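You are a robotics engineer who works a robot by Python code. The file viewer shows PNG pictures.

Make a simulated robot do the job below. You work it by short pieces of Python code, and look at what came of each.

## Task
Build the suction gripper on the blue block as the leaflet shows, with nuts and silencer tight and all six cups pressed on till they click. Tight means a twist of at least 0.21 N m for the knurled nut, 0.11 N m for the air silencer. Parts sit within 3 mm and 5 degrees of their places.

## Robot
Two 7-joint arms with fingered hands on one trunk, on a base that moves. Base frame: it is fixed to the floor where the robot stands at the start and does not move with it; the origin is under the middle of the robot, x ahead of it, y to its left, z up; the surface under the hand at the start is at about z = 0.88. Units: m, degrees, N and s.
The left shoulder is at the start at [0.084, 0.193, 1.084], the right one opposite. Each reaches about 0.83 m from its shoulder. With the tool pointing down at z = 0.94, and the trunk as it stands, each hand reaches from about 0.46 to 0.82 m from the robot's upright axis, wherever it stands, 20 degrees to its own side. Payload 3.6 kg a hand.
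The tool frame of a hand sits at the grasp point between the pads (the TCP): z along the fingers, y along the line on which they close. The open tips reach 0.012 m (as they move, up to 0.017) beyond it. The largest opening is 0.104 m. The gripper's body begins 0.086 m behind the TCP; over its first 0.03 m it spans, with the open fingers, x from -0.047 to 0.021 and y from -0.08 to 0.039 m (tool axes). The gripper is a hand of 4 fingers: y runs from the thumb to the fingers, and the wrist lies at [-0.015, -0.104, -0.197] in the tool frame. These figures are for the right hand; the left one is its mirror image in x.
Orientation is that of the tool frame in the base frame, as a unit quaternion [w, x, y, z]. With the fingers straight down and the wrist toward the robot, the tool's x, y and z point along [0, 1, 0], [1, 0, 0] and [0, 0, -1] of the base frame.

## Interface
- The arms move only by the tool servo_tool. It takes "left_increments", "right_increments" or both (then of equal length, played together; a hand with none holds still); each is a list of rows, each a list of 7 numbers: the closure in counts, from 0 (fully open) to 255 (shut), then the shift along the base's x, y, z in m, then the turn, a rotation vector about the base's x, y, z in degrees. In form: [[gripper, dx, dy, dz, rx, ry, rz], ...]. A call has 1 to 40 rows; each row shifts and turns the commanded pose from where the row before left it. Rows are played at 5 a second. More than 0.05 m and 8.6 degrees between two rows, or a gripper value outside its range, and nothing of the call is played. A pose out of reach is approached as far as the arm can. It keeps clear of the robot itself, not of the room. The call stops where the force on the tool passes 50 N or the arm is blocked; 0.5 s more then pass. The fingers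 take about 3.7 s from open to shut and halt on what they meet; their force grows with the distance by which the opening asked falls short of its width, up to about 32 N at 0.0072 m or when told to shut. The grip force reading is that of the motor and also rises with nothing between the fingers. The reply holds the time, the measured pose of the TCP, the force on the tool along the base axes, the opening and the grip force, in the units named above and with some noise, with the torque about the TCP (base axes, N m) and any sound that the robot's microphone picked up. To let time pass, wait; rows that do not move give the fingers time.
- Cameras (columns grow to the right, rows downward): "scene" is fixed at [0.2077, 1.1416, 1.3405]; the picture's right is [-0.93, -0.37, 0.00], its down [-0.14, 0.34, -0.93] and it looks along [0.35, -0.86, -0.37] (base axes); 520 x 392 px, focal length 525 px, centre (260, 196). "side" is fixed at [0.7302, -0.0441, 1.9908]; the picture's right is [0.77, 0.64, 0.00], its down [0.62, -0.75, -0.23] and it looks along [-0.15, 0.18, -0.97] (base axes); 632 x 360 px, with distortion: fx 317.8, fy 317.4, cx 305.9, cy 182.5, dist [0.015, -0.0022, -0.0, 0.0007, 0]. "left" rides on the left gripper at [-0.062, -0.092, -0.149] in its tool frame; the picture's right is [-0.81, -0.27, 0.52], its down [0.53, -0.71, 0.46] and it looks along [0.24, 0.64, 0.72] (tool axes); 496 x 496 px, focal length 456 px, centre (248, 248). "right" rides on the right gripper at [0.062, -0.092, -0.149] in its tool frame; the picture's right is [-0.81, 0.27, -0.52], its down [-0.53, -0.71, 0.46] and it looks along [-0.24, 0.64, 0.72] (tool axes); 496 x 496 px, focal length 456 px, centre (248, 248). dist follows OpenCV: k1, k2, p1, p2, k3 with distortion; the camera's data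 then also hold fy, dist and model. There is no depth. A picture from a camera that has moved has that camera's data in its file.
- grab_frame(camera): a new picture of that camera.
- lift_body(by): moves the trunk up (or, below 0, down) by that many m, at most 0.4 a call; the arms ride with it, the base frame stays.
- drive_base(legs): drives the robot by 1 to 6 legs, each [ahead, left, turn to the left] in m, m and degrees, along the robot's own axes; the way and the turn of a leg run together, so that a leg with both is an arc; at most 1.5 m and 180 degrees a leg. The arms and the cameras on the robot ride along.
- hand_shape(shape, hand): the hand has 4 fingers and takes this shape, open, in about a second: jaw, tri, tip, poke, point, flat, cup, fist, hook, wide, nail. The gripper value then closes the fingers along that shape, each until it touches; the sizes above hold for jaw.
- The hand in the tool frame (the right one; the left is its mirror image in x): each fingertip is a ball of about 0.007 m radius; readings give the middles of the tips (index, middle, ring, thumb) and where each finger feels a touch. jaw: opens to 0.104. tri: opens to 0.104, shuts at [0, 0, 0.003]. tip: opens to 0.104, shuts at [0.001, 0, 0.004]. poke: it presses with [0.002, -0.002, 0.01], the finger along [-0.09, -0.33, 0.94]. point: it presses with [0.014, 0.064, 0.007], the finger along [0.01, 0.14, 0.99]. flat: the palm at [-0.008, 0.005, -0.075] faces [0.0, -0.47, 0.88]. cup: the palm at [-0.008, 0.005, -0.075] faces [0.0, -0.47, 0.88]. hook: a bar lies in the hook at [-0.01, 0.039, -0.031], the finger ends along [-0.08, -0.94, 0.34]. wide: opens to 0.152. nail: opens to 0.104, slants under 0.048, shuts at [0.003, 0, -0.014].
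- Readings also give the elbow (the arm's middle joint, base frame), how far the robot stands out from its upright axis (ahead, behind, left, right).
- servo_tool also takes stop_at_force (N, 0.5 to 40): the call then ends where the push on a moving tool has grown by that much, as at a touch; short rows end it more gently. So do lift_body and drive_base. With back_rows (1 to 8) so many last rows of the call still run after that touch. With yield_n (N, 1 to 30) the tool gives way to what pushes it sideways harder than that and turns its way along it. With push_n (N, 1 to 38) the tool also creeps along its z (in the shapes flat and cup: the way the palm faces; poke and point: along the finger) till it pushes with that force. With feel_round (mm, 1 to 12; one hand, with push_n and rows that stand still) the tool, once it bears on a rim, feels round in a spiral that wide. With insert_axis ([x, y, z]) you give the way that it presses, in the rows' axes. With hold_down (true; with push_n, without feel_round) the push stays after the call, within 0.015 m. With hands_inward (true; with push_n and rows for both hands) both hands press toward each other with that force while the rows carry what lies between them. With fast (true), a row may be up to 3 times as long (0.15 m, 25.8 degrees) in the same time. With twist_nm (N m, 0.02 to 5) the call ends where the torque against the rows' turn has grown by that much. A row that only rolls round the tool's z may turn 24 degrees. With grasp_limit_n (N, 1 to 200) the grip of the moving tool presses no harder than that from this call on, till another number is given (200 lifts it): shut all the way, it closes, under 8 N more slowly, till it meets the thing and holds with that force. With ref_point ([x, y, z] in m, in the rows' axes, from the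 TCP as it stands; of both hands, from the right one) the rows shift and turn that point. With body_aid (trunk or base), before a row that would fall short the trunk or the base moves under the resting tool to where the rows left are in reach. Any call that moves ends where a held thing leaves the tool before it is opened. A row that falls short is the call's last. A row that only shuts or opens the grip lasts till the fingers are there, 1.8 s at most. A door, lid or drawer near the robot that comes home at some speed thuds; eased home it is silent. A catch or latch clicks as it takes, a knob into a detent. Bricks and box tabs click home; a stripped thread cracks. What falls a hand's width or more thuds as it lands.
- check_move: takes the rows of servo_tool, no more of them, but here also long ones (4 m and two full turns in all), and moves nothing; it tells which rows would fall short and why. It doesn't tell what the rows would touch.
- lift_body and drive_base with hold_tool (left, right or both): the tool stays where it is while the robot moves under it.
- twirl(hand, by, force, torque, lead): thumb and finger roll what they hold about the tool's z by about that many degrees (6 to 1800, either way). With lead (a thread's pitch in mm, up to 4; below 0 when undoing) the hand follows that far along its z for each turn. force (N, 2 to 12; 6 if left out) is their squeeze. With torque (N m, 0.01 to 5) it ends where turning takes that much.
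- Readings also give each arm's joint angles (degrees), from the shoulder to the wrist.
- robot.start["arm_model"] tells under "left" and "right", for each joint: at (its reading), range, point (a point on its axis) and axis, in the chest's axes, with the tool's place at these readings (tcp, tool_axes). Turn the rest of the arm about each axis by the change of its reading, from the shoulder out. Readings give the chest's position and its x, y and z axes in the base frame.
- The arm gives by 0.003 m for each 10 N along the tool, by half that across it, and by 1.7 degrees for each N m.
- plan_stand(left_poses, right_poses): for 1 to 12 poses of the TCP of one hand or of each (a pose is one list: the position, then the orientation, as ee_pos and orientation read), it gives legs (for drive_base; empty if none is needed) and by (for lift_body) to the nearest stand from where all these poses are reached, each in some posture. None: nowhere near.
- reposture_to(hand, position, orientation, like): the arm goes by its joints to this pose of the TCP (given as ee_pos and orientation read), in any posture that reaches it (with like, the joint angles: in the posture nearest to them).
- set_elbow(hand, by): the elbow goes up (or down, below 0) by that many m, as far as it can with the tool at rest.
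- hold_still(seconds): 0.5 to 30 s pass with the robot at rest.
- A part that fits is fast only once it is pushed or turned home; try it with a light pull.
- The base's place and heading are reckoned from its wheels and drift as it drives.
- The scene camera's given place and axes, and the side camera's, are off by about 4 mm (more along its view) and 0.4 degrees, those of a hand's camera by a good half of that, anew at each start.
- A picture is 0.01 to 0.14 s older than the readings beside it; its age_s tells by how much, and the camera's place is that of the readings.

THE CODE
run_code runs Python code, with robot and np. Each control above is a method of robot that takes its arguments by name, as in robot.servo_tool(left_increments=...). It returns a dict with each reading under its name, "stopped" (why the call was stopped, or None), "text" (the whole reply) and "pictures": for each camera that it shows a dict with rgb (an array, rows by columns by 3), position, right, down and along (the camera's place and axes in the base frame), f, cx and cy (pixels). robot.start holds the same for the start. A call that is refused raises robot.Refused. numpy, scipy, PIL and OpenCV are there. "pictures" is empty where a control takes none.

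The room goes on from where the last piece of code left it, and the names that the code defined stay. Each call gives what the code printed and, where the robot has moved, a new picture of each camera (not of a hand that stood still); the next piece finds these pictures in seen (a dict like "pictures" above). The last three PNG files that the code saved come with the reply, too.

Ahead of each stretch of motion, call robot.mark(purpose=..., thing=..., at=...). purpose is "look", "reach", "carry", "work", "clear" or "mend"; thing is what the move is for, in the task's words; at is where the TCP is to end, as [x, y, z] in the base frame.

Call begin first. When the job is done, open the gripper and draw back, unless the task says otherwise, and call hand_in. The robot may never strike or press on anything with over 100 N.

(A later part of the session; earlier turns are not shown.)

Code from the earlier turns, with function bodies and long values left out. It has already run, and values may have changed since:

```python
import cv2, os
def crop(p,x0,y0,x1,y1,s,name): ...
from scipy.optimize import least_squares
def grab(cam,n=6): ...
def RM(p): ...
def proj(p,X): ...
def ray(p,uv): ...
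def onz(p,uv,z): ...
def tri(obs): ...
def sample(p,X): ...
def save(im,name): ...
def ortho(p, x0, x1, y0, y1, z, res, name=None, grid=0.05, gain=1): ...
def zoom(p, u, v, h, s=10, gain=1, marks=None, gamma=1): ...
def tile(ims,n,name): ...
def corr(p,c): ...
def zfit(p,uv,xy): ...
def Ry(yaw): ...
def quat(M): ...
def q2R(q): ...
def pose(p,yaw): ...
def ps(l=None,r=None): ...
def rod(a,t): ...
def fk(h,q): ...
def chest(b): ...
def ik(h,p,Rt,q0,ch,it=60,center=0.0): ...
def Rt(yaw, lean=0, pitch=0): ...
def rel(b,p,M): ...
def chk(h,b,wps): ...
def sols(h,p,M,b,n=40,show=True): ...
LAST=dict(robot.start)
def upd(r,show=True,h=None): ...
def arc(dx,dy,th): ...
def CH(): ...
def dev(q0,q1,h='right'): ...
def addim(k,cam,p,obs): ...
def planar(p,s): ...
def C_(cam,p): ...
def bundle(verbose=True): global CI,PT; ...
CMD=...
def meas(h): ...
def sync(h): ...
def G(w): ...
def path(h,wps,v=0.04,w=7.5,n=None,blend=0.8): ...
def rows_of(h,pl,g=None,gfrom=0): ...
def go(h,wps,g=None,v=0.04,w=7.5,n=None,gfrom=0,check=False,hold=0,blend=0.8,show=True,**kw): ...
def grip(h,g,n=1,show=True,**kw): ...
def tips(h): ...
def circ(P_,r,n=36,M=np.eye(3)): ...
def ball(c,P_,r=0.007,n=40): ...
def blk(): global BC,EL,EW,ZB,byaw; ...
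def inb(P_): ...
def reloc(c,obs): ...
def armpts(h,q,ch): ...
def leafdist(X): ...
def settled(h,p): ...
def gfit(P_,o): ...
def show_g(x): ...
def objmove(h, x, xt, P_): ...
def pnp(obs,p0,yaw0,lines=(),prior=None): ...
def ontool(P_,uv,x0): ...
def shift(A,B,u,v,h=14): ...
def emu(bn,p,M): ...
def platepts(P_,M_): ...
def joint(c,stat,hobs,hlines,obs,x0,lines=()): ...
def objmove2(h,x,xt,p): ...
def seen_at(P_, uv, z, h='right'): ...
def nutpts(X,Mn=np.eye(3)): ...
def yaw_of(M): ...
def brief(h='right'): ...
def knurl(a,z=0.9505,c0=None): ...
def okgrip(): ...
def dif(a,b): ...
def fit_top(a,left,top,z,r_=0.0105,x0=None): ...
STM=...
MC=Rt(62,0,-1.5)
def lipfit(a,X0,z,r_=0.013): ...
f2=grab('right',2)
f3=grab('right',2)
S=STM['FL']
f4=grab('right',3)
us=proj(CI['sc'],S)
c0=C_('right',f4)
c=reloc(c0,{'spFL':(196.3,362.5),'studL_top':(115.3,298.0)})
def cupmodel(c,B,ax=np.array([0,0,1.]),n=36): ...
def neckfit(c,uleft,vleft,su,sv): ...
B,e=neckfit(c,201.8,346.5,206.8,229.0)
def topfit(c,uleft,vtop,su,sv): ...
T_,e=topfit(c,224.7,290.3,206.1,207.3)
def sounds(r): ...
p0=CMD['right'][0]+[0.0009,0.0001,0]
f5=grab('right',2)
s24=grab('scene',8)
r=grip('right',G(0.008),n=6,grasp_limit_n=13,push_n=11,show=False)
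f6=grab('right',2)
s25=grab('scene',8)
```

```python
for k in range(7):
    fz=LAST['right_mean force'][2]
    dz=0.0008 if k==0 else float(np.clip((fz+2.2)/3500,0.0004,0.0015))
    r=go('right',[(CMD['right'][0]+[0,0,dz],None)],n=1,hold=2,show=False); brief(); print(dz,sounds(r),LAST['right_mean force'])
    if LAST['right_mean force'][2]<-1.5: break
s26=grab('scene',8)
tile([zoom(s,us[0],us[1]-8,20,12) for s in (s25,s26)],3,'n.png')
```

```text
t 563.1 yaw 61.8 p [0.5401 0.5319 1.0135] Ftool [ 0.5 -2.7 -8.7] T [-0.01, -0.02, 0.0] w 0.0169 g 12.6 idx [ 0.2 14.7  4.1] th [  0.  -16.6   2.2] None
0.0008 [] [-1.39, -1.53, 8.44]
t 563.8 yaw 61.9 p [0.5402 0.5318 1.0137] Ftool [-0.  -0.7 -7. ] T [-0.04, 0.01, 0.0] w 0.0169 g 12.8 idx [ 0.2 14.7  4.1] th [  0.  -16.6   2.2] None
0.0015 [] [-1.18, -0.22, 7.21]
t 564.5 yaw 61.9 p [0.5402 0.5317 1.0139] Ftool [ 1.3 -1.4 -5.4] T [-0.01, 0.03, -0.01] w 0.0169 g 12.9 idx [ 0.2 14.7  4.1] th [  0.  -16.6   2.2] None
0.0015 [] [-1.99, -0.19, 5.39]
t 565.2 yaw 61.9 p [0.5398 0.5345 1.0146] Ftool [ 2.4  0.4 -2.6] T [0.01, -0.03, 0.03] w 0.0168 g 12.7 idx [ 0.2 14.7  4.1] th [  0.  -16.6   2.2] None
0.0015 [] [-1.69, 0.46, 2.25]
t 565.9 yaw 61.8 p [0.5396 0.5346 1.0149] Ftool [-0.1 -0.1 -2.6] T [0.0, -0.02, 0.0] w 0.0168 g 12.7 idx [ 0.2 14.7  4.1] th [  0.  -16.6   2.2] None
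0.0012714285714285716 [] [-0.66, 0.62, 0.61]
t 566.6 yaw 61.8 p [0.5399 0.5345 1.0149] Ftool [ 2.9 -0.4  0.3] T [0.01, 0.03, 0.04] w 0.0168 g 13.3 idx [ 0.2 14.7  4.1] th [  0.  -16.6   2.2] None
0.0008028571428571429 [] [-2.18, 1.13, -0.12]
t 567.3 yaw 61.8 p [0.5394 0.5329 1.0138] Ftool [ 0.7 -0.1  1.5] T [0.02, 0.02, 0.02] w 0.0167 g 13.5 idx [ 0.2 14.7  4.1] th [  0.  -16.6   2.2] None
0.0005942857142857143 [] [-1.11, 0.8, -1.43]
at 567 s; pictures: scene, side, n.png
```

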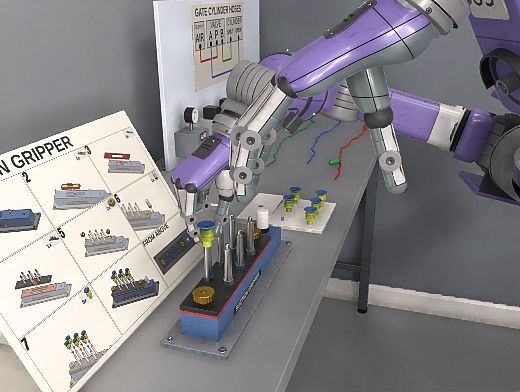

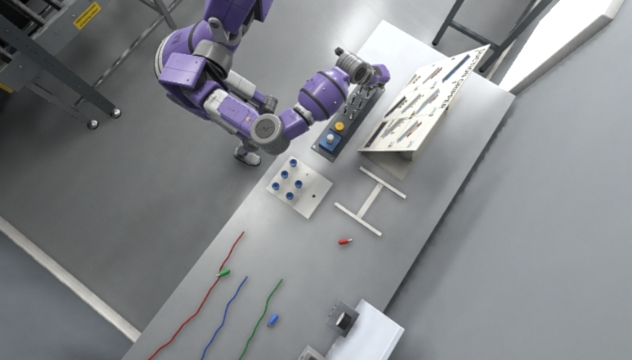

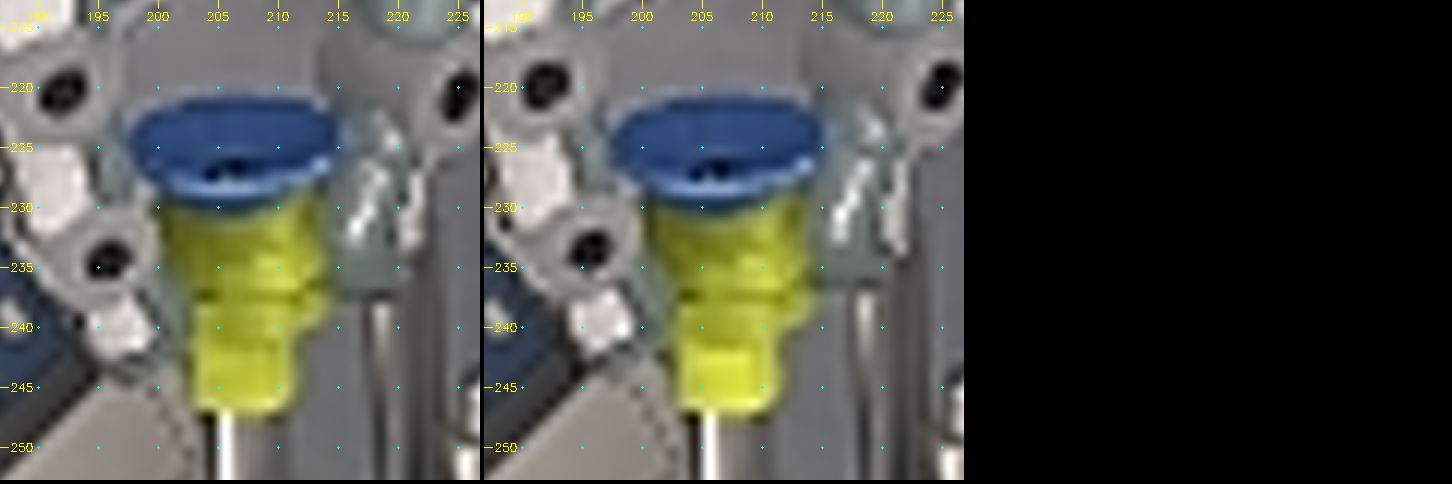

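```python
CB=np.array([-0.0028,0.0014,0])
def leave_and_hover(name,xy,z0=1.0157):
    CMD['right'][0]=np.r_[xy,z0]
    robot.mark(purpose='clear',thing='suction cup',at=[float(xy[0]),float(xy[1]),1.06])
    r=grip('right',G(0.038),n=1,show=False); brief()
    CU=PT[name]; hov=np.r_[CU[:2],0.945]+CB
    robot.mark(purpose='reach',thing='suction cup',at=[float(hov[0]),float(hov[1]),0.908])
    r=go('right',[(np.r_[xy,1.072],None),([0.5*(xy[0]+hov[0]),0.30,1.05],None),(hov+[0,0.012,0.045],None),(hov,MC)],v=0.028,hold=1,check=True,show=False); brief(); print(sounds(r))
    f=grab('right',3); o,R_,n_,mk=lipfit(f,CU+CB,0.920); print('lip',np.round(o*1000,1),R_,n_,settled('right',f)[0],CMD['right'][0])
    return f,o,mk
f1,o,mk=leave_and_hover('cupNL',np.array([0.5399,0.5326]))
s20=grab('scene',8); uc=proj(CI['sc'],PT['cupNL'])
tile([zoom(f1,212,355,60,4,marks=mk),zoom(s20,uc[0],uc[1],24,10),zoom(s20,228,228,40,6)],3,'n.png')
```

```text
t 568.7 yaw 61.8 p [0.5402 0.5332 1.0158] Ftool [-0.6 -0.2 -0.4] T [0.01, 0.02, -0.01] w 0.0399 g 0.1 idx [-0.9 26.4  4.6] th [  0.2 -27.8   2.8] None
t 572.9 yaw 61.8 p [0.4859 0.1767 0.9456] Ftool [ 0.6  0.3 -0.3] T [0.01, -0.02, 0.03] w 0.0401 g 0.1 idx [-0.9 26.4  4.6] th [  0.2 -27.8   2.8] None
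[]
lip [-0.9  1.3] 0.013416953121725318 58 [0.4869 0.1776 0.9435] [0.4856 0.1788 0.945 ]
at 573 s; pictures: scene, right, side, n.png
```

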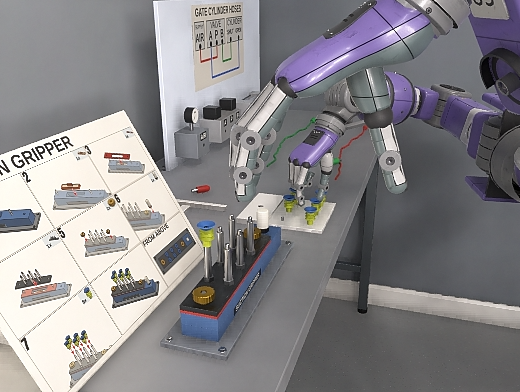

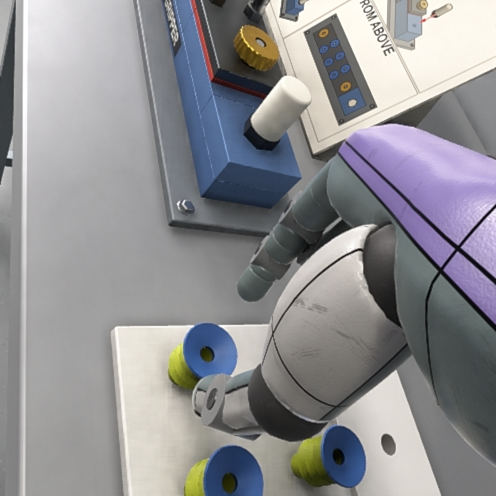

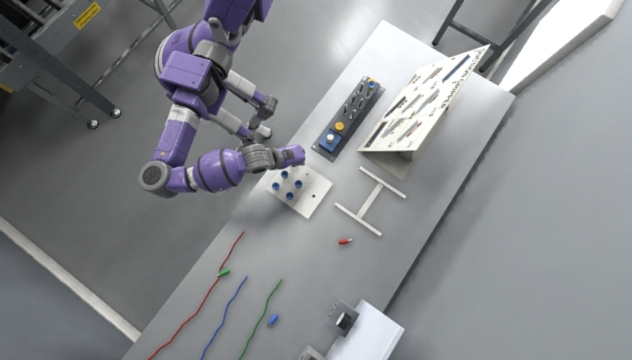

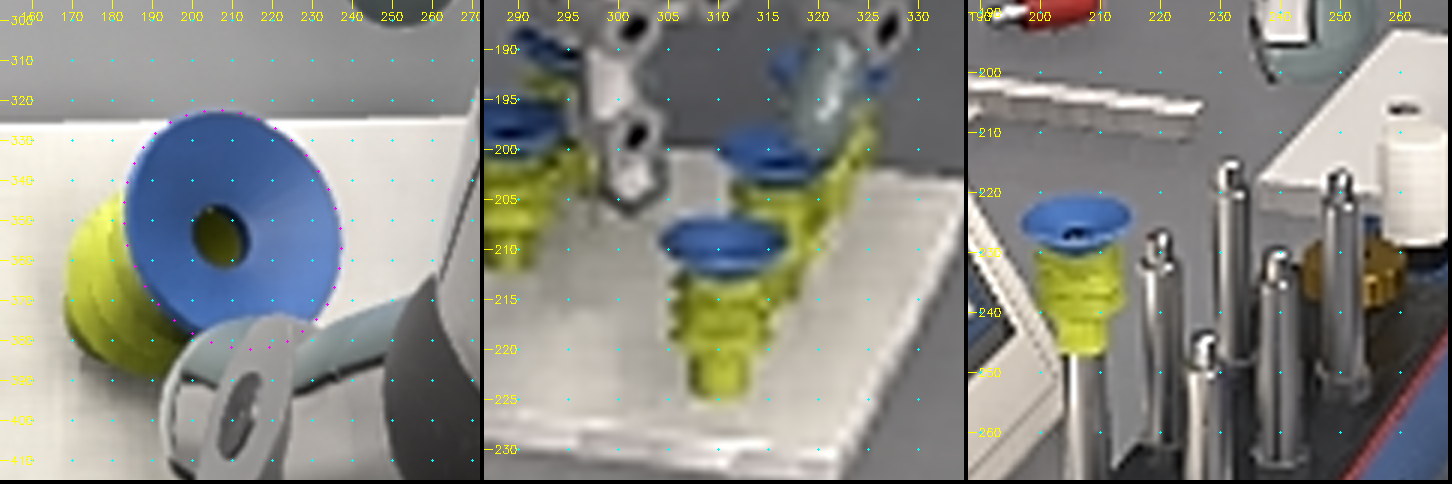

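```python
BIAS=np.array([-0.0009,-0.0006,0])
def pick_and_carry(f,o,st):
    global S,us
    pm=(meas('right')[0]+settled('right',f)[0]+CMD['right'][0])/3; CMD['right'][0]=pm
    tg=np.r_[pm[:2]+o,0.9079]
    r=go('right',[(tg+[0,0,0.027],None),(tg,None)],v=0.007,stop_at_force=3,show=False); brief()
    if r['stopped']: return
    r=grip('right',G(0.008),n=4,grasp_limit_n=9,show=False); brief(); print(LAST['right_touch'])
    if not(okgrip() and 0.014<LAST['right_width']<0.023): return
    S=STM[st]; robot.mark(purpose='carry',thing='suction cup',at=[float(S[0]),float(S[1]),1.014])
    r=go('right',[(tg+[0,0,0.016],None)],v=0.005,stop_at_force=6,show=False); brief()
    if r['stopped']: return
    hov=np.r_[S[:2],1.042]+BIAS
    r=go('right',[(tg+[0,0,0.07],None),([0.5*(tg[0]+hov[0]),0.30,1.06],None),(hov+[0,-0.005,0.02],None),(hov,None)],v=0.026,hold=1,check=True,show=False); brief(); print(sounds(r))
    f4=grab('right',3); s=grab('scene',10)
    c=C_('right',f4); us=proj(CI['sc'],S); print(proj(c,S),us,settled('right',f4)[0])
    tile([zoom(f4,220,340,55,7),zoom(s,us[0],us[1]-15,24,16,marks=proj(CI['sc'],np.linspace(S,S+[0,0,0.06],13)))],3,'n.png')
    return f4,s
f4,s23=pick_and_carry(f1,o,'NL')
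```

```text
t 575.1 yaw 61.8 p [0.4846 0.1804 0.9076] Ftool [ 0.3  0.1 -0.5] T [0.02, 0.06, 0.0] w 0.0401 g 0.1 idx [-0.9 26.4  4.6] th [  0.2 -27.8   2.8] None
t 576.7 yaw 61.8 p [0.4847 0.1803 0.9076] Ftool [ 0.7 -0.5  0.1] T [0.01, 0.0, -0.02] w 0.021 g 8.7 idx [-0.4 15.4  3.1] th [  0.4 -16.4   1.4] None
[[0.0001, 0.0106, 0.003], None, None, [-0.0002, -0.0107, 0.0033]]
t 578.4 yaw 61.8 p [0.4853 0.1787 0.9234] Ftool [0.4 0.1 0.1] T [-0.03, 0.0, -0.01] w 0.021 g 9.4 idx [-0.4 15.4  3.1] th [  0.4 -16.4   1.4] None
t 582.7 yaw 61.9 p [0.5071 0.5313 1.0417] Ftool [-0.   0.1  0.7] T [-0.01, 0.01, -0.05] w 0.021 g 9.1 idx [-0.4 15.4  3.1] th [  0.4 -16.4   1.4] None
[]
[195.109  364.3294] [227.3247 243.7534] [0.5099 0.531  1.0414]
at 583 s; pictures: scene, right, side
```

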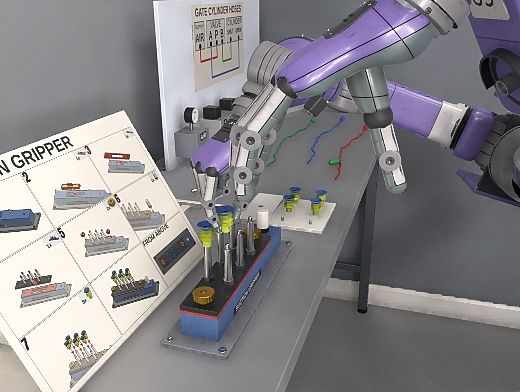

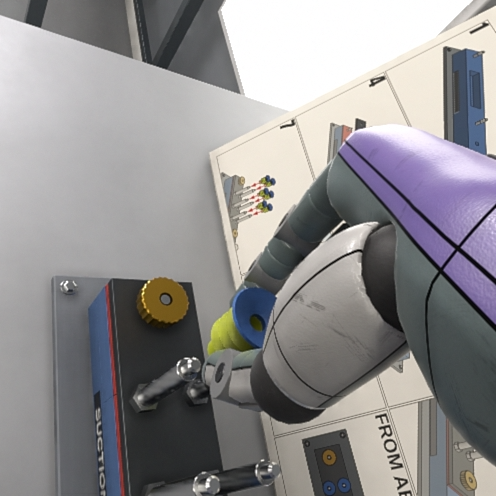

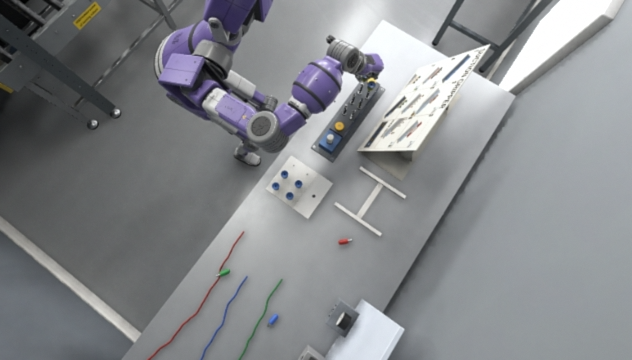

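```python
def showhov(name): tile([zoom(f4,220,340,55,7),zoom(s23,round(us[0]),round(us[1])-15,24,16,marks=proj(CI['sc'],np.linspace(S,S+[0,0,0.06],13)))],3,name)
showhov('n.png')
```

```text
at 583 s; pictures: none, as the robot has not moved
```

```python
import os; print(os.getcwd())
showhov('h2.png')
print([(f,os.path.getmtime(f)) for f in os.listdir('.') if f.endswith('.png')][:10])
```

```text
/workdir/runs/start0
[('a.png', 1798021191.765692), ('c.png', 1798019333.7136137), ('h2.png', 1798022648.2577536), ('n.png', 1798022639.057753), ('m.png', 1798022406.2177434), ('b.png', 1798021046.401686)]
at 583 s; pictures: none, as the robot has not moved
```

View /workdir/runs/start0/h2.png

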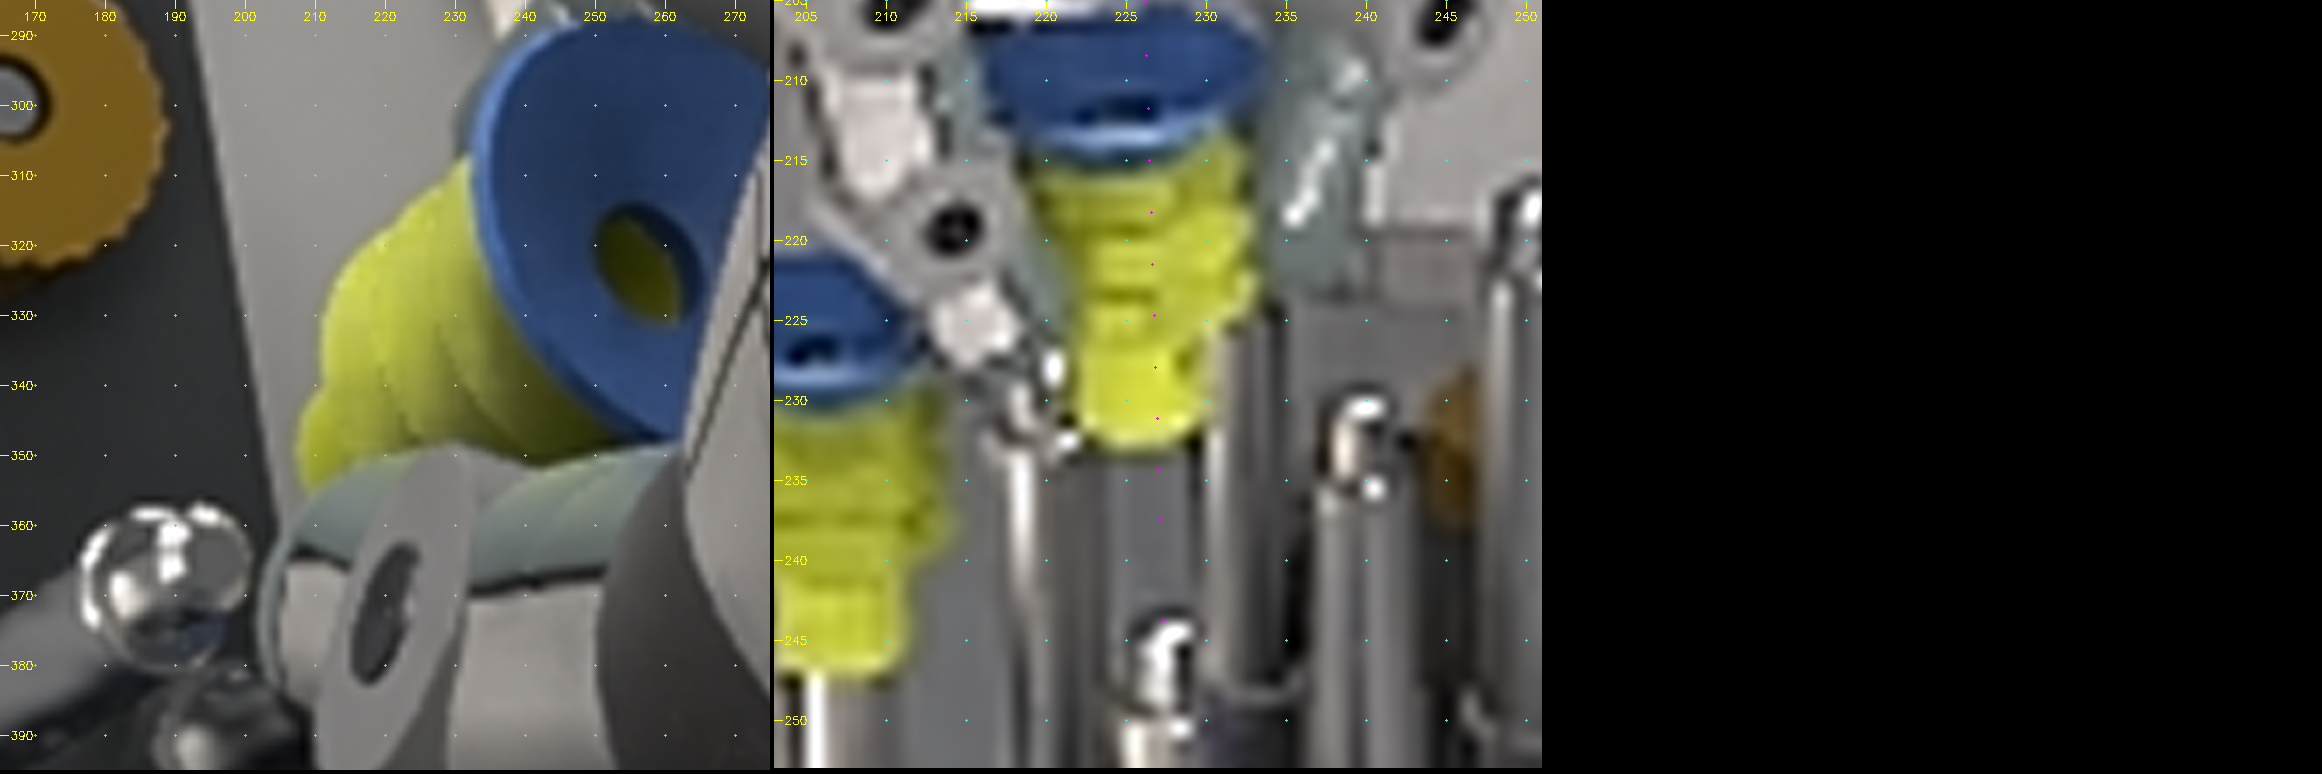

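```python
def showhov(name='n.png'): tile([zoom(f4,220,338,55,7),zoom(s23,round(us[0]),round(us[1])-17,24,16,marks=proj(CI['sc'],np.linspace(S,S+[0,0,0.06],13)))],2,name)
c=reloc(C_('right',f4),{'spNL':(195.3,363.7),'studL_top':(165.8,299.6)})
B,e=neckfit(c,207.2,349,225.8,231.6); print((B-S)*1000,e)
T_,e=topfit(c,232,287.3,224.8,209.5); print((T_-S)*1000,e)
```

```text
reloc [-0.49 -0.29  0.16] [ 1.1  0.2 -1.5 -0.3 -0.5 -0.3  0.2]
[ 2.1278 -0.4751 18.8517] [-0.1  0.1 -0.2 -0.2]
[ 1.5212  1.4557 53.3571] [ 0.3 -0.1  0.4  0.7]
at 583 s; pictures: none, as the robot has not moved
```

```python
def set_press(dxy,hb):
    p0=CMD['right'][0]+np.r_[dxy,0]; zm=(meas('right')[0][2]+settled('right',f4)[0][2])/2
    r=go('right',[(p0-[0,0,hb-0.003],None)],v=0.006,stop_at_force=4,show=False); brief()
    if r['stopped']: return
    r=go('right',[(p0-[0,0,hb+0.010],None)],v=0.0015,stop_at_force=3,show=False); brief(); snd=sounds(r); print(snd,LAST['right_touch'])
    depth=zm-meas('right')[0][2]-hb; print('on spigot by',depth)
    if depth<0.0045: return
    robot.mark(purpose='work',thing='suction cup',at=[float(S[0]),float(S[1]),1.013])
    r=grip('right',G(0.008),n=6,grasp_limit_n=13,push_n=11,show=False); brief(); snd+=sounds(r); print(sounds(r),LAST['right_touch'],LAST['right_mean force'])
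    if not any('heard' in s for s in snd): return
    return pull()
def pull():
    sA=grab('scene',5)
    dz=float(np.clip(LAST['right_force'][2],6,11)+1.0)/1450; n_=4
    for k in range(4):
        r=go('right',[(CMD['right'][0]+[0,0,dz],None)],n=n_,hold=3,show=False); brief(); fz=LAST['right_mean force'][2]; print(round(dz,4),sounds(r),LAST['right_mean force'])
        if fz<-0.9: break
        dz=float(np.clip((fz+1.8)/1500,0.0005,0.003)); n_=1
    sB=grab('scene',5)
    return sA,sB
res=set_press([-0.0020,0.0001],0.0189)
sN=grab('scene',5); fN=grab('right',2)
tile([zoom(s,us[0],us[1]-8,24,10) for s in (res or [sN])]+[zoom(fN,220,340,60,4)],3,'n.png')
```

```text
t 584.2 yaw 61.8 p [0.5044 0.5326 1.0261] Ftool [-0.  -0.2  0.2] T [0.02, -0.02, 0.01] w 0.021 g 8.6 idx [-0.4 15.4  3.1] th [  0.4 -16.4   1.4] None
t 587.2 yaw 61.8 p [0.5061 0.5324 1.0153] Ftool [ 0.6  1.4 -1.2] T [0.0, 0.02, 0.0] w 0.0211 g 9.1 idx [-0.4 15.4  3.1] th [  0.4 -16.4   1.4] stopped in row 11 (right hand): the force on the tool changed by as much as was asked; the commanded pose now lies on the row's line, as far along as the tool got
["stopped in row 11 (right hand): the force on the tool changed by as much as was asked; the commanded pose now lies on the row's line, as far along as the tool got"] [[0.0, 0.0104, 0.0034], None, None, [-0.0001, -0.0117, 0.0024]]
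on spigot by 0.0073542360301132315
t 588.8 yaw 61.9 p [0.5053 0.5309 1.012 ] Ftool [ -0.6  -2.  -10.4] T [-0.01, -0.01, 0.01] w 0.0208 g 13.5 idx [ 2.4 14.6  2.6] th [ -0.7 -15.5   1.2] None
['heard: snap'] [[0.0007, 0.0114, 0.0033], None, None, [-0.0012, -0.0117, 0.0022]] [-0.11, -1.22, 8.03]
t 590.3 yaw 62.0 p [0.5071 0.531  1.0132] Ftool [ 0.6 -1.7  2.2] T [0.04, 0.01, 0.06] w 0.0198 g 12.9 idx [ 0.2 15.4  3.4] th [  1.7 -15.8   1.7] None
0.0078 [] [-0.31, -0.93, -1.43]
at 590 s; pictures: scene, right, side, n.png
```

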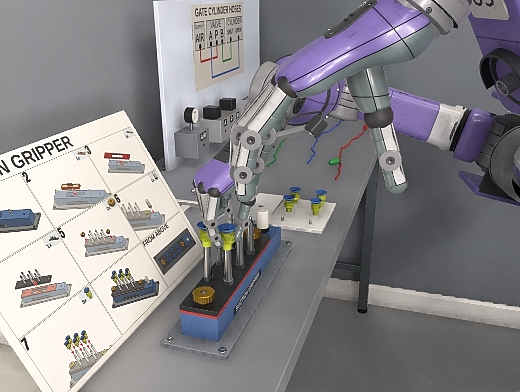

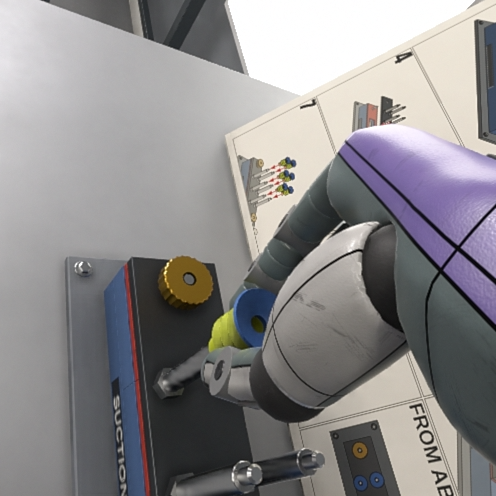

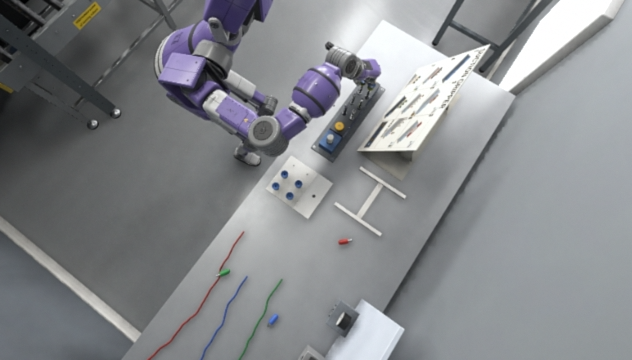

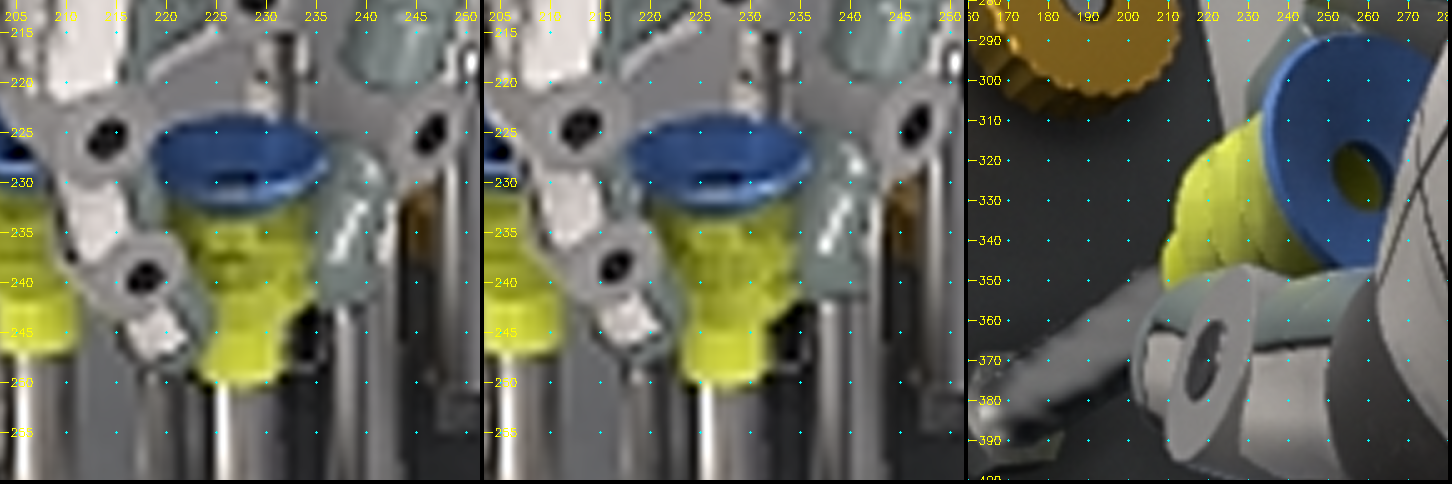

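```python
def lipext(a):
    g=a['rgb'].astype(np.float32); bl=(g[...,2]-g[...,0])/(g.sum(-1)+30)
    m=cv2.resize(bl[275:365,205:285],None,fx=5,fy=5,interpolation=cv2.INTER_LINEAR)>0.1
    n,lab,st,_=cv2.connectedComponentsWithStats(m.astype(np.uint8)); i=1+st[1:,4].argmax()
    return np.array([205+st[i,0]/5,275+st[i,1]/5])
print(lipext(f2),lipext(f3),lipext(f4))
pm=(meas('right')[0]+settled('right',fN)[0])/2
f1,o,mk=leave_and_hover('cupFM',pm[:2],pm[2]+0.001)
s20=grab('scene',8); uc=proj(CI['sc'],PT['cupFM'])
tile([zoom(f1,212,355,60,4,marks=mk),zoom(s20,uc[0],uc[1],24,10),zoom(s20,228,228,40,6)],3,'n.png')
```

```text
[225.6 289.4] [225.8 290. ] [231.8 287.2]
t 591.9 yaw 61.9 p [0.5071 0.5322 1.0139] Ftool [-0.1  0.3  0. ] T [0.01, -0.01, 0.02] w 0.0389 g 0.1 idx [-0.1 25.9  4.2] th [ -0.4 -26.7   2.8] None
t 596.6 yaw 61.9 p [0.5482 0.1321 0.9459] Ftool [-0.2  0.4  0.4] T [0.01, -0.03, -0.04] w 0.0391 g 0.1 idx [-0.1 25.9  4.2] th [ -0.4 -26.7   2.8] None
[]
lip [ 1.5 -0.7] 0.013447189611718945 52 [0.5497 0.1318 0.9466] [0.5489 0.131  0.945 ]
at 597 s; pictures: scene, right, side, n.png
```

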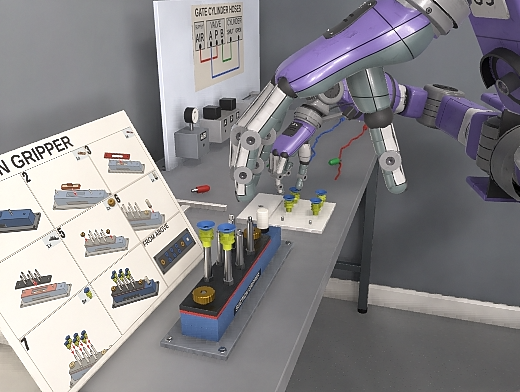

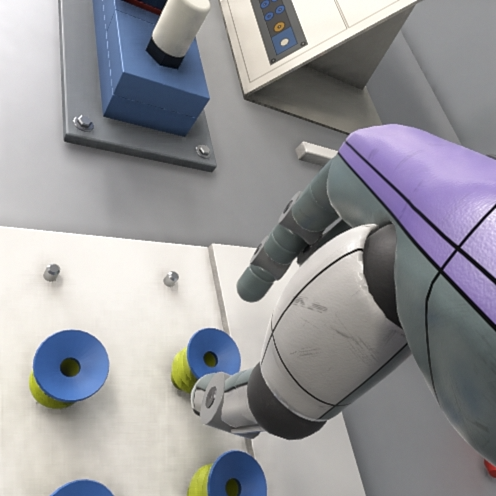

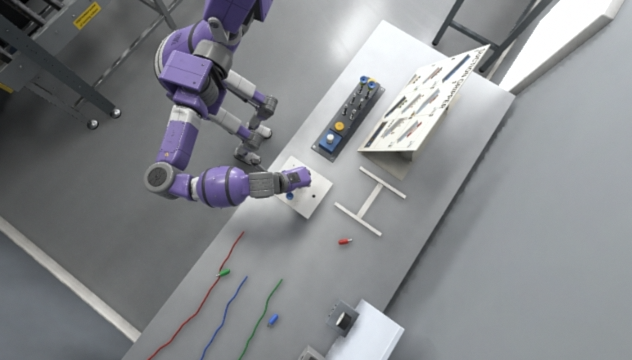

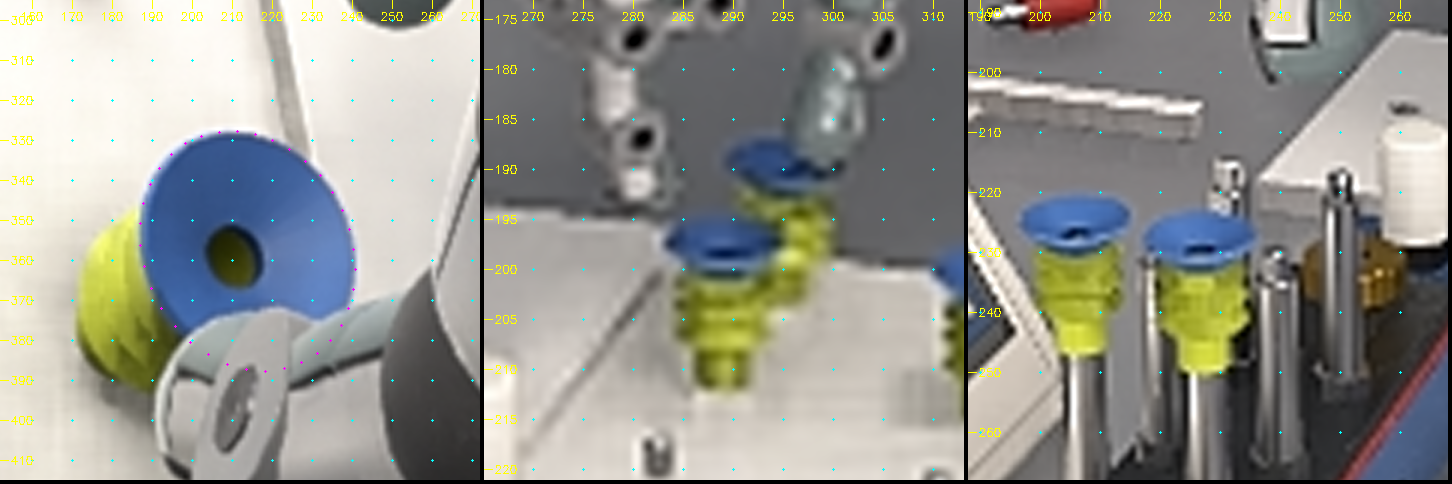

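```python
JL=np.array([[-2.15,0.68],[-1.3,-2.1]])*1000
def pick_and_carry(f,o,st):
    global S,us,fb
    pm=(meas('right')[0]+settled('right',f)[0]+CMD['right'][0])/3; CMD['right'][0]=pm
    tg=np.r_[pm[:2]+o,0.9081]
    r=go('right',[(tg+[0,0,0.027],None),(tg,None)],v=0.007,stop_at_force=3,show=False); brief()
    if r['stopped']: return
    fb=grab('right',2); d=np.linalg.solve(JL,lipext(fb)-[226.5,289.5]); print('ext',lipext(fb),d)
    if np.linalg.norm(d)>0.004: return
    d=0.8*(MC@np.r_[d,0])*[1,1,0] if np.linalg.norm(d)>0.0008 else np.zeros(3); tg=tg+d
    r=go('right',[(tg,None)],g=G(0.008),n=1,hold=4,grasp_limit_n=9,show=False); brief(); print(LAST['right_touch'])
    if not(okgrip() and 0.014<LAST['right_width']<0.024 and LAST['right_grasp_force']>6): return
    S=STM[st]; robot.mark(purpose='carry',thing='suction cup',at=[float(S[0]),float(S[1]),1.014])
    hov=np.r_[S[:2],1.044]+BIAS
    r=go('right',[(tg+[0,0,0.014],None)],v=0.005,stop_at_force=6,show=False); brief()
    if r['stopped']: return
    r=go('right',[(tg+[0,0,0.07],None),([0.5*(tg[0]+hov[0]),0.28,1.06],None),(hov+[0,-0.005,0.02],None),(hov,None)],v=0.026,hold=1,check=True,show=False); brief(); print(sounds(r))
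    f4=grab('right',3); s=grab('scene',10)
    c=C_('right',f4); us=proj(CI['sc'],S); print(proj(c,S),us,settled('right',f4)[0],lipext(f4))
    return f4,s
f4,s23=pick_and_carry(f1,o,'FM'); showhov('n.png')
```

```text
t 598.8 yaw 61.9 p [0.5487 0.1301 0.9058] Ftool [ 0.2 -0.   0.7] T [0.0, -0.01, 0.0] w 0.0391 g 0.2 idx [-0.1 25.9  4.2] th [ -0.4 -26.7   2.8] None
ext [227.8 288.6] [-0.0004  0.0007]
t 600.8 yaw 61.8 p [0.5487 0.1301 0.9058] Ftool [0.2 0.6 0.7] T [-0.02, 0.02, 0.02] w 0.0208 g 9.3 idx [ 0.7 14.4  3.4] th [ -0.2 -16.3   2.2] None
[[0.0001, 0.0114, 0.0033], None, None, [-0.0002, -0.0113, 0.0024]]
t 602.2 yaw 61.8 p [0.5492 0.1299 0.9216] Ftool [0.9 1.  0.4] T [0.02, -0.02, 0.01] w 0.0208 g 9.2 idx [ 0.7 14.4  3.4] th [ -0.2 -16.3   2.2] None
t 606.5 yaw 61.9 p [0.5414 0.4836 1.0437] Ftool [-0.1 -0.   0.1] T [0.0, 0.01, 0.01] w 0.0207 g 9.0 idx [ 0.7 14.4  3.4] th [ -0.2 -16.3   2.2] None
[]
[198.7158 365.8216] [219.7515 227.0136] [0.5423 0.4832 1.0439] [229.6 286.8]
at 607 s; pictures: scene, right, side, n.png
```

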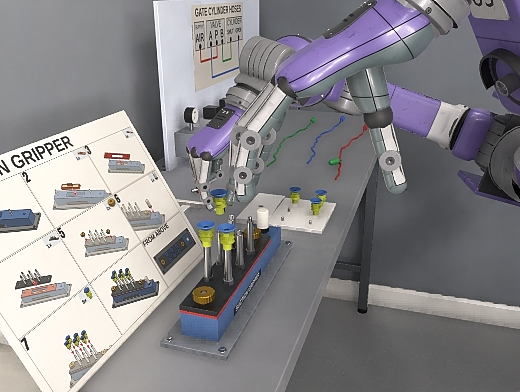

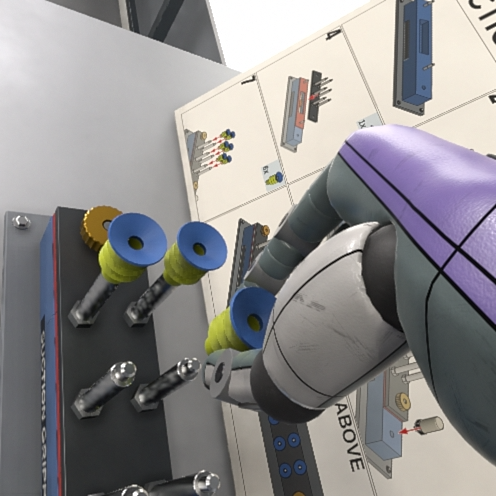

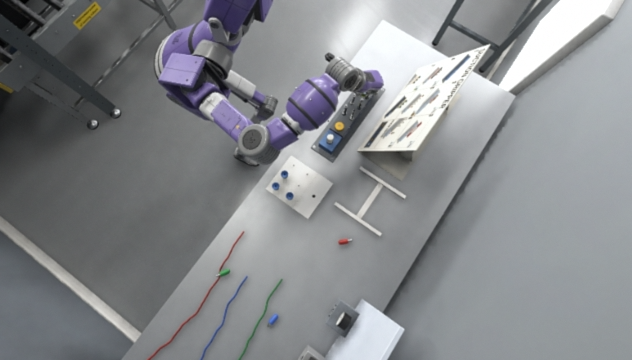

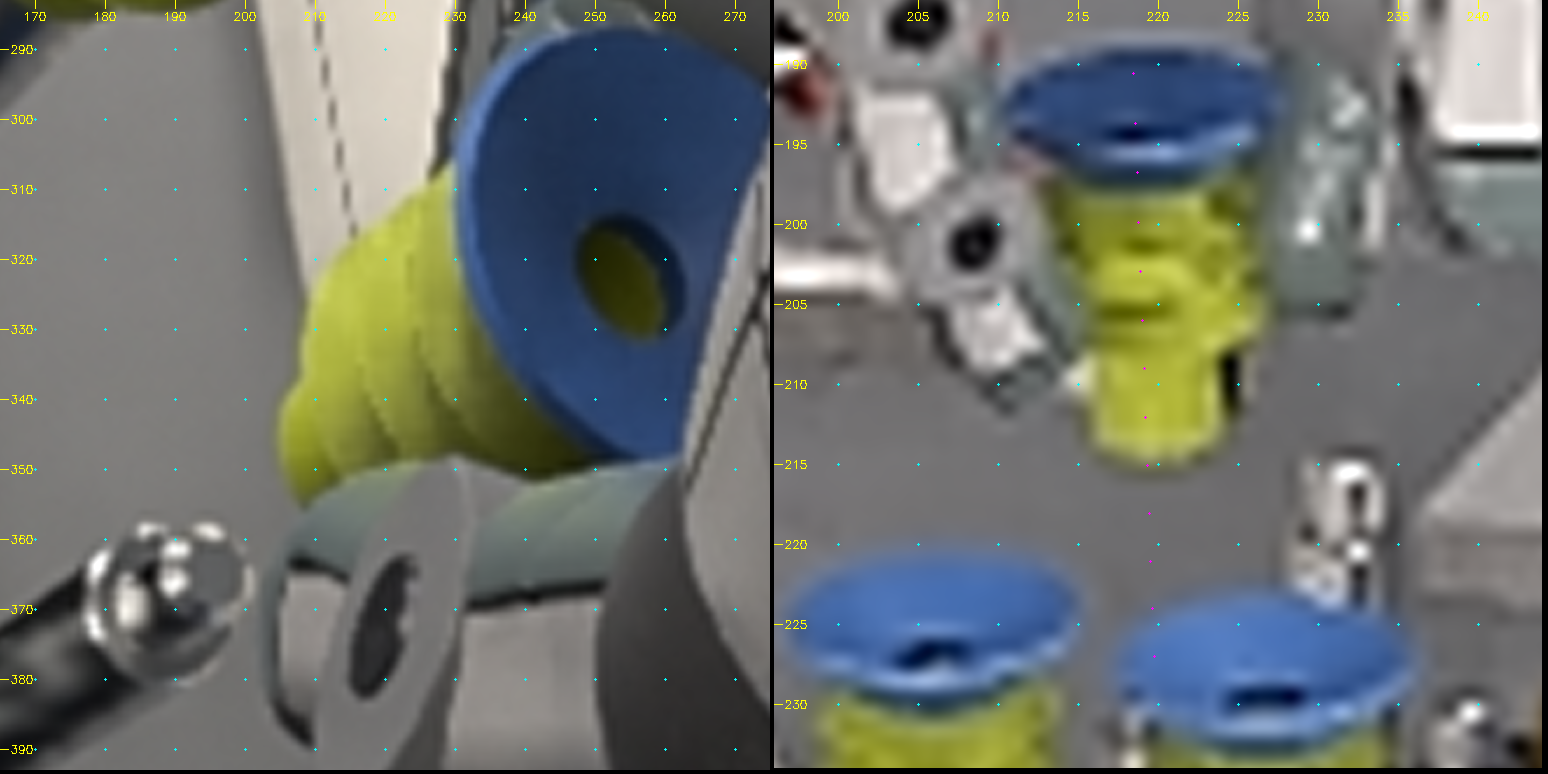

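```python
def finish(st,sp,neck,sn,sl):
    global fN
    c=reloc(C_('right',f4),{'sp'+st:sp})
    B,e=neckfit(c,*neck,*sn); print((B-S)*1000,e)
    if sl: T_,e=topfit(c,*lipext(f4),*sl); print((T_-S)*1000,e)
    d=B-S
    assert np.linalg.norm(d[:2])<0.004
    res=set_press(-d[:2],d[2])
    sN=grab('scene',5); fN=grab('right',2)
    return [zoom(s,us[0],us[1]-8,24,10) for s in (res or [sN])]+[zoom(fN,220,340,60,4)]
tile(finish('FM',(196,363.7),(204.5,345),(219.8,213.6),(218.8,192.4)),3,'n.png')
```

```text
reloc [ 1.1  -1.03  0.27] [ 0.3  0.2  1.1 -1.   0.3]
[-1.053   0.2475 22.6087] [ 0.1 -0.1  0.2  0.2]
[-1.0839  0.6192 56.3149] [ 0.7 -0.2  1.2  1.8]
t 608.0 yaw 61.8 p [0.5433 0.4815 1.0241] Ftool [-0.3 -0.1  0.1] T [-0.04, 0.0, -0.02] w 0.0207 g 9.1 idx [ 0.7 14.4  3.4] th [ -0.2 -16.3   2.2] None
t 610.7 yaw 61.8 p [0.5437 0.4821 1.0138] Ftool [ 0.5 -0.4 -2.4] T [-0.02, -0.02, 0.02] w 0.0208 g 8.7 idx [ 0.7 14.4  3.4] th [ -0.2 -16.3   2.2] stopped in row 11 (right hand): the force on the tool changed by as much as was asked; the commanded pose now lies on the row's line, as far along as the tool got
["stopped in row 11 (right hand): the force on the tool changed by as much as was asked; the commanded pose now lies on the row's line, as far along as the tool got"] [[0.0007, 0.0115, 0.0035], None, None, [0.0005, -0.011, 0.0017]]
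on spigot by 0.007370256251232332
t 612.2 yaw 61.9 p [0.5435 0.4819 1.0122] Ftool [ -0.6   0.1 -10.2] T [0.01, -0.04, -0.01] w 0.0208 g 13.5 idx [ 0.5 14.6  3.4] th [ -0.2 -16.3   2.2] None
['heard: snap'] [[0.0016, 0.0104, 0.0028], None, None, [0.0002, -0.0107, 0.0018]] [-0.25, -1.1, 8.02]
t 613.8 yaw 61.8 p [0.5427 0.482  1.0135] Ftool [-0.6 -0.9 -0. ] T [0.0, -0.02, 0.0] w 0.0194 g 12.7 idx [ 1.1 14.8  4. ] th [  0.4 -16.9   3.3] None
0.0077 [] [0.35, -1.66, -0.2]
t 614.7 yaw 61.9 p [0.543  0.4817 1.0138] Ftool [-0.4 -0.8  1.6] T [0.01, 0.0, 0.01] w 0.0189 g 13.4 idx [ 1.1 14.8  4. ] th [  0.4 -16.9   3.3] None
0.0011 [] [0.71, -0.76, -2.08]
at 615 s; pictures: scene, right, side, n.png
```

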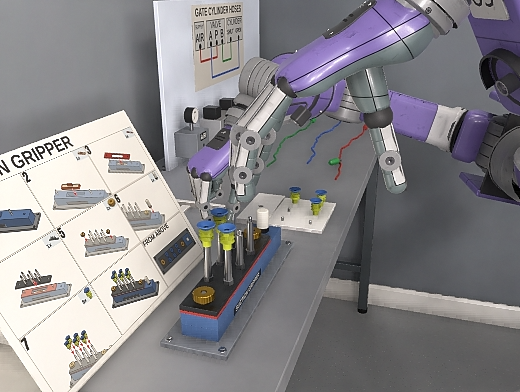

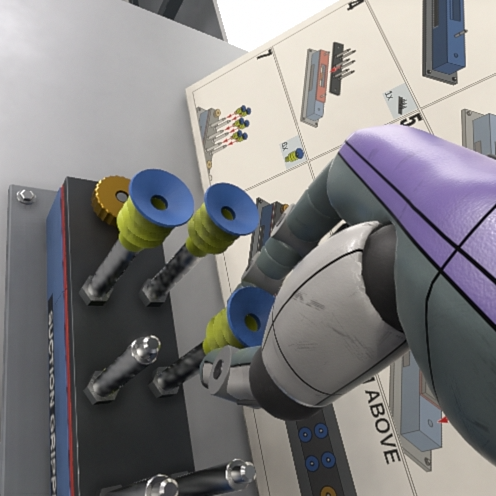

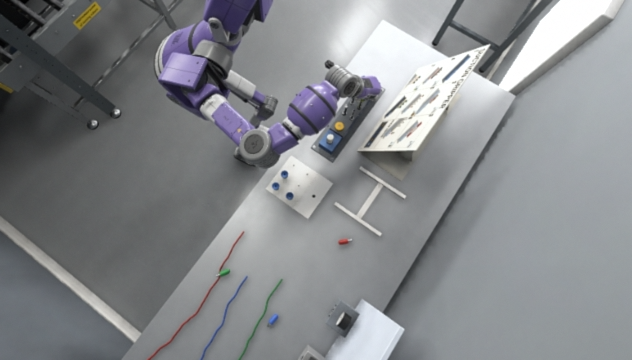

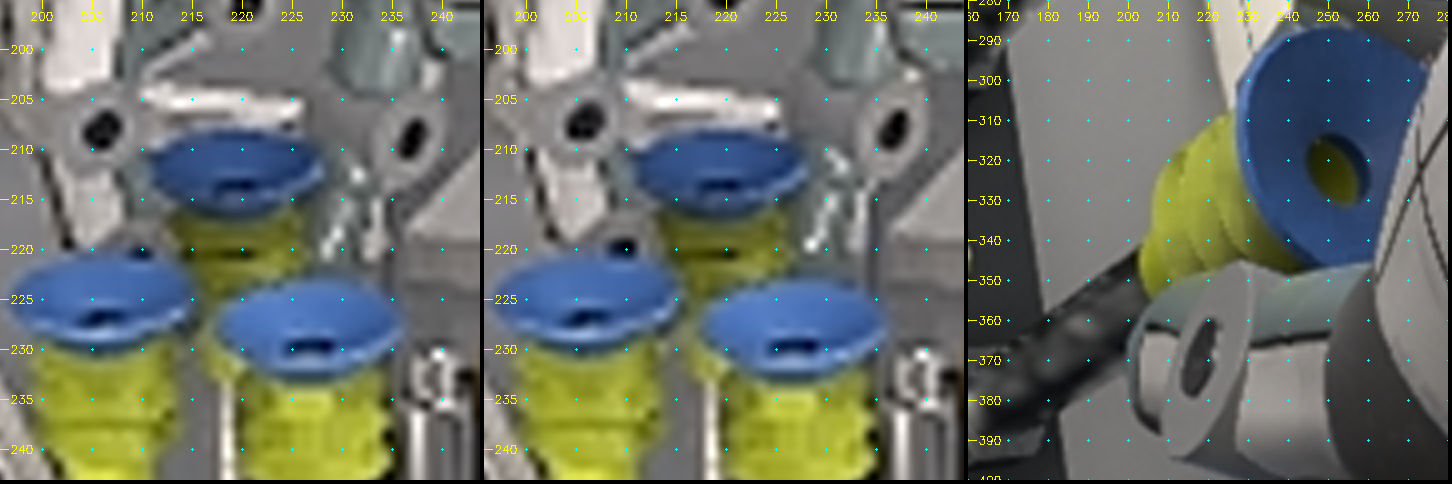

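```python
def next_cup(name,st):
    pm=(meas('right')[0]+settled('right',fN)[0])/2
    f1,o,mk=leave_and_hover(name,pm[:2],pm[2]+0.0012)
    assert np.linalg.norm(o)<0.004 and not LAST['stopped']
    return pick_and_carry(f1,o,st)
CB=np.array([-0.0025,0.0010,0])
f4,s23=next_cup('cupNM','NM'); showhov('n.png')
```

```text
t 616.1 yaw 61.9 p [0.5441 0.4827 1.015 ] Ftool [-0.2  0.2 -0.6] T [0.04, 0.01, -0.01] w 0.0369 g 0.0 idx [ 0.4 26.9  4. ] th [  0.  -26.    2.9] None
t 620.3 yaw 61.9 p [0.4889 0.1268 0.9448] Ftool [0.1 0.8 0. ] T [-0.02, 0.0, -0.01] w 0.0374 g 0.1 idx [ 0.4 26.9  4. ] th [ -0.2 -26.5   3.2] None
[]
lip [-0.4 -0.3] 0.013444929188513925 55 [0.4904 0.128  0.9451] [0.4895 0.1268 0.945 ]
t 622.4 yaw 61.8 p [0.4896 0.1273 0.9092] Ftool [ 0.1  0.3 -0.2] T [0.01, 0.03, 0.05] w 0.0374 g 0.1 idx [ 0.4 26.9  4. ] th [ -0.2 -26.5   3.2] None
ext [225.8 292.2] [-0.0001 -0.0012]
t 624.3 yaw 61.8 p [0.4886 0.1271 0.9082] Ftool [ 0.1 -0.2 -0.4] T [0.02, -0.05, -0.02] w 0.0178 g 8.8 idx [-0.1 15.4  3.7] th [ -0.2 -17.4   3. ] None
[[0.0003, 0.0116, 0.0034], None, None, [0.0, -0.0108, 0.0033]]
t 625.6 yaw 61.8 p [0.4895 0.1276 0.9231] Ftool [-0.2 -0.7  0.8] T [0.02, 0.0, 0.0] w 0.0178 g 8.8 idx [-0.1 15.4  3.7] th [ -0.2 -17.4   3. ] None
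t 629.9 yaw 61.8 p [0.5121 0.4825 1.0443] Ftool [-0.8  0.3  0. ] T [-0.01, 0.02, 0.02] w 0.0176 g 8.8 idx [-0.1 15.4  3.7] th [ -0.2 -17.4   3. ] None
[]
[196.5936 366.7788] [239.3234 229.6913] [0.5117 0.4818 1.043 ] [229.  286.2]
at 630 s; pictures: scene, right, side, n.png
```

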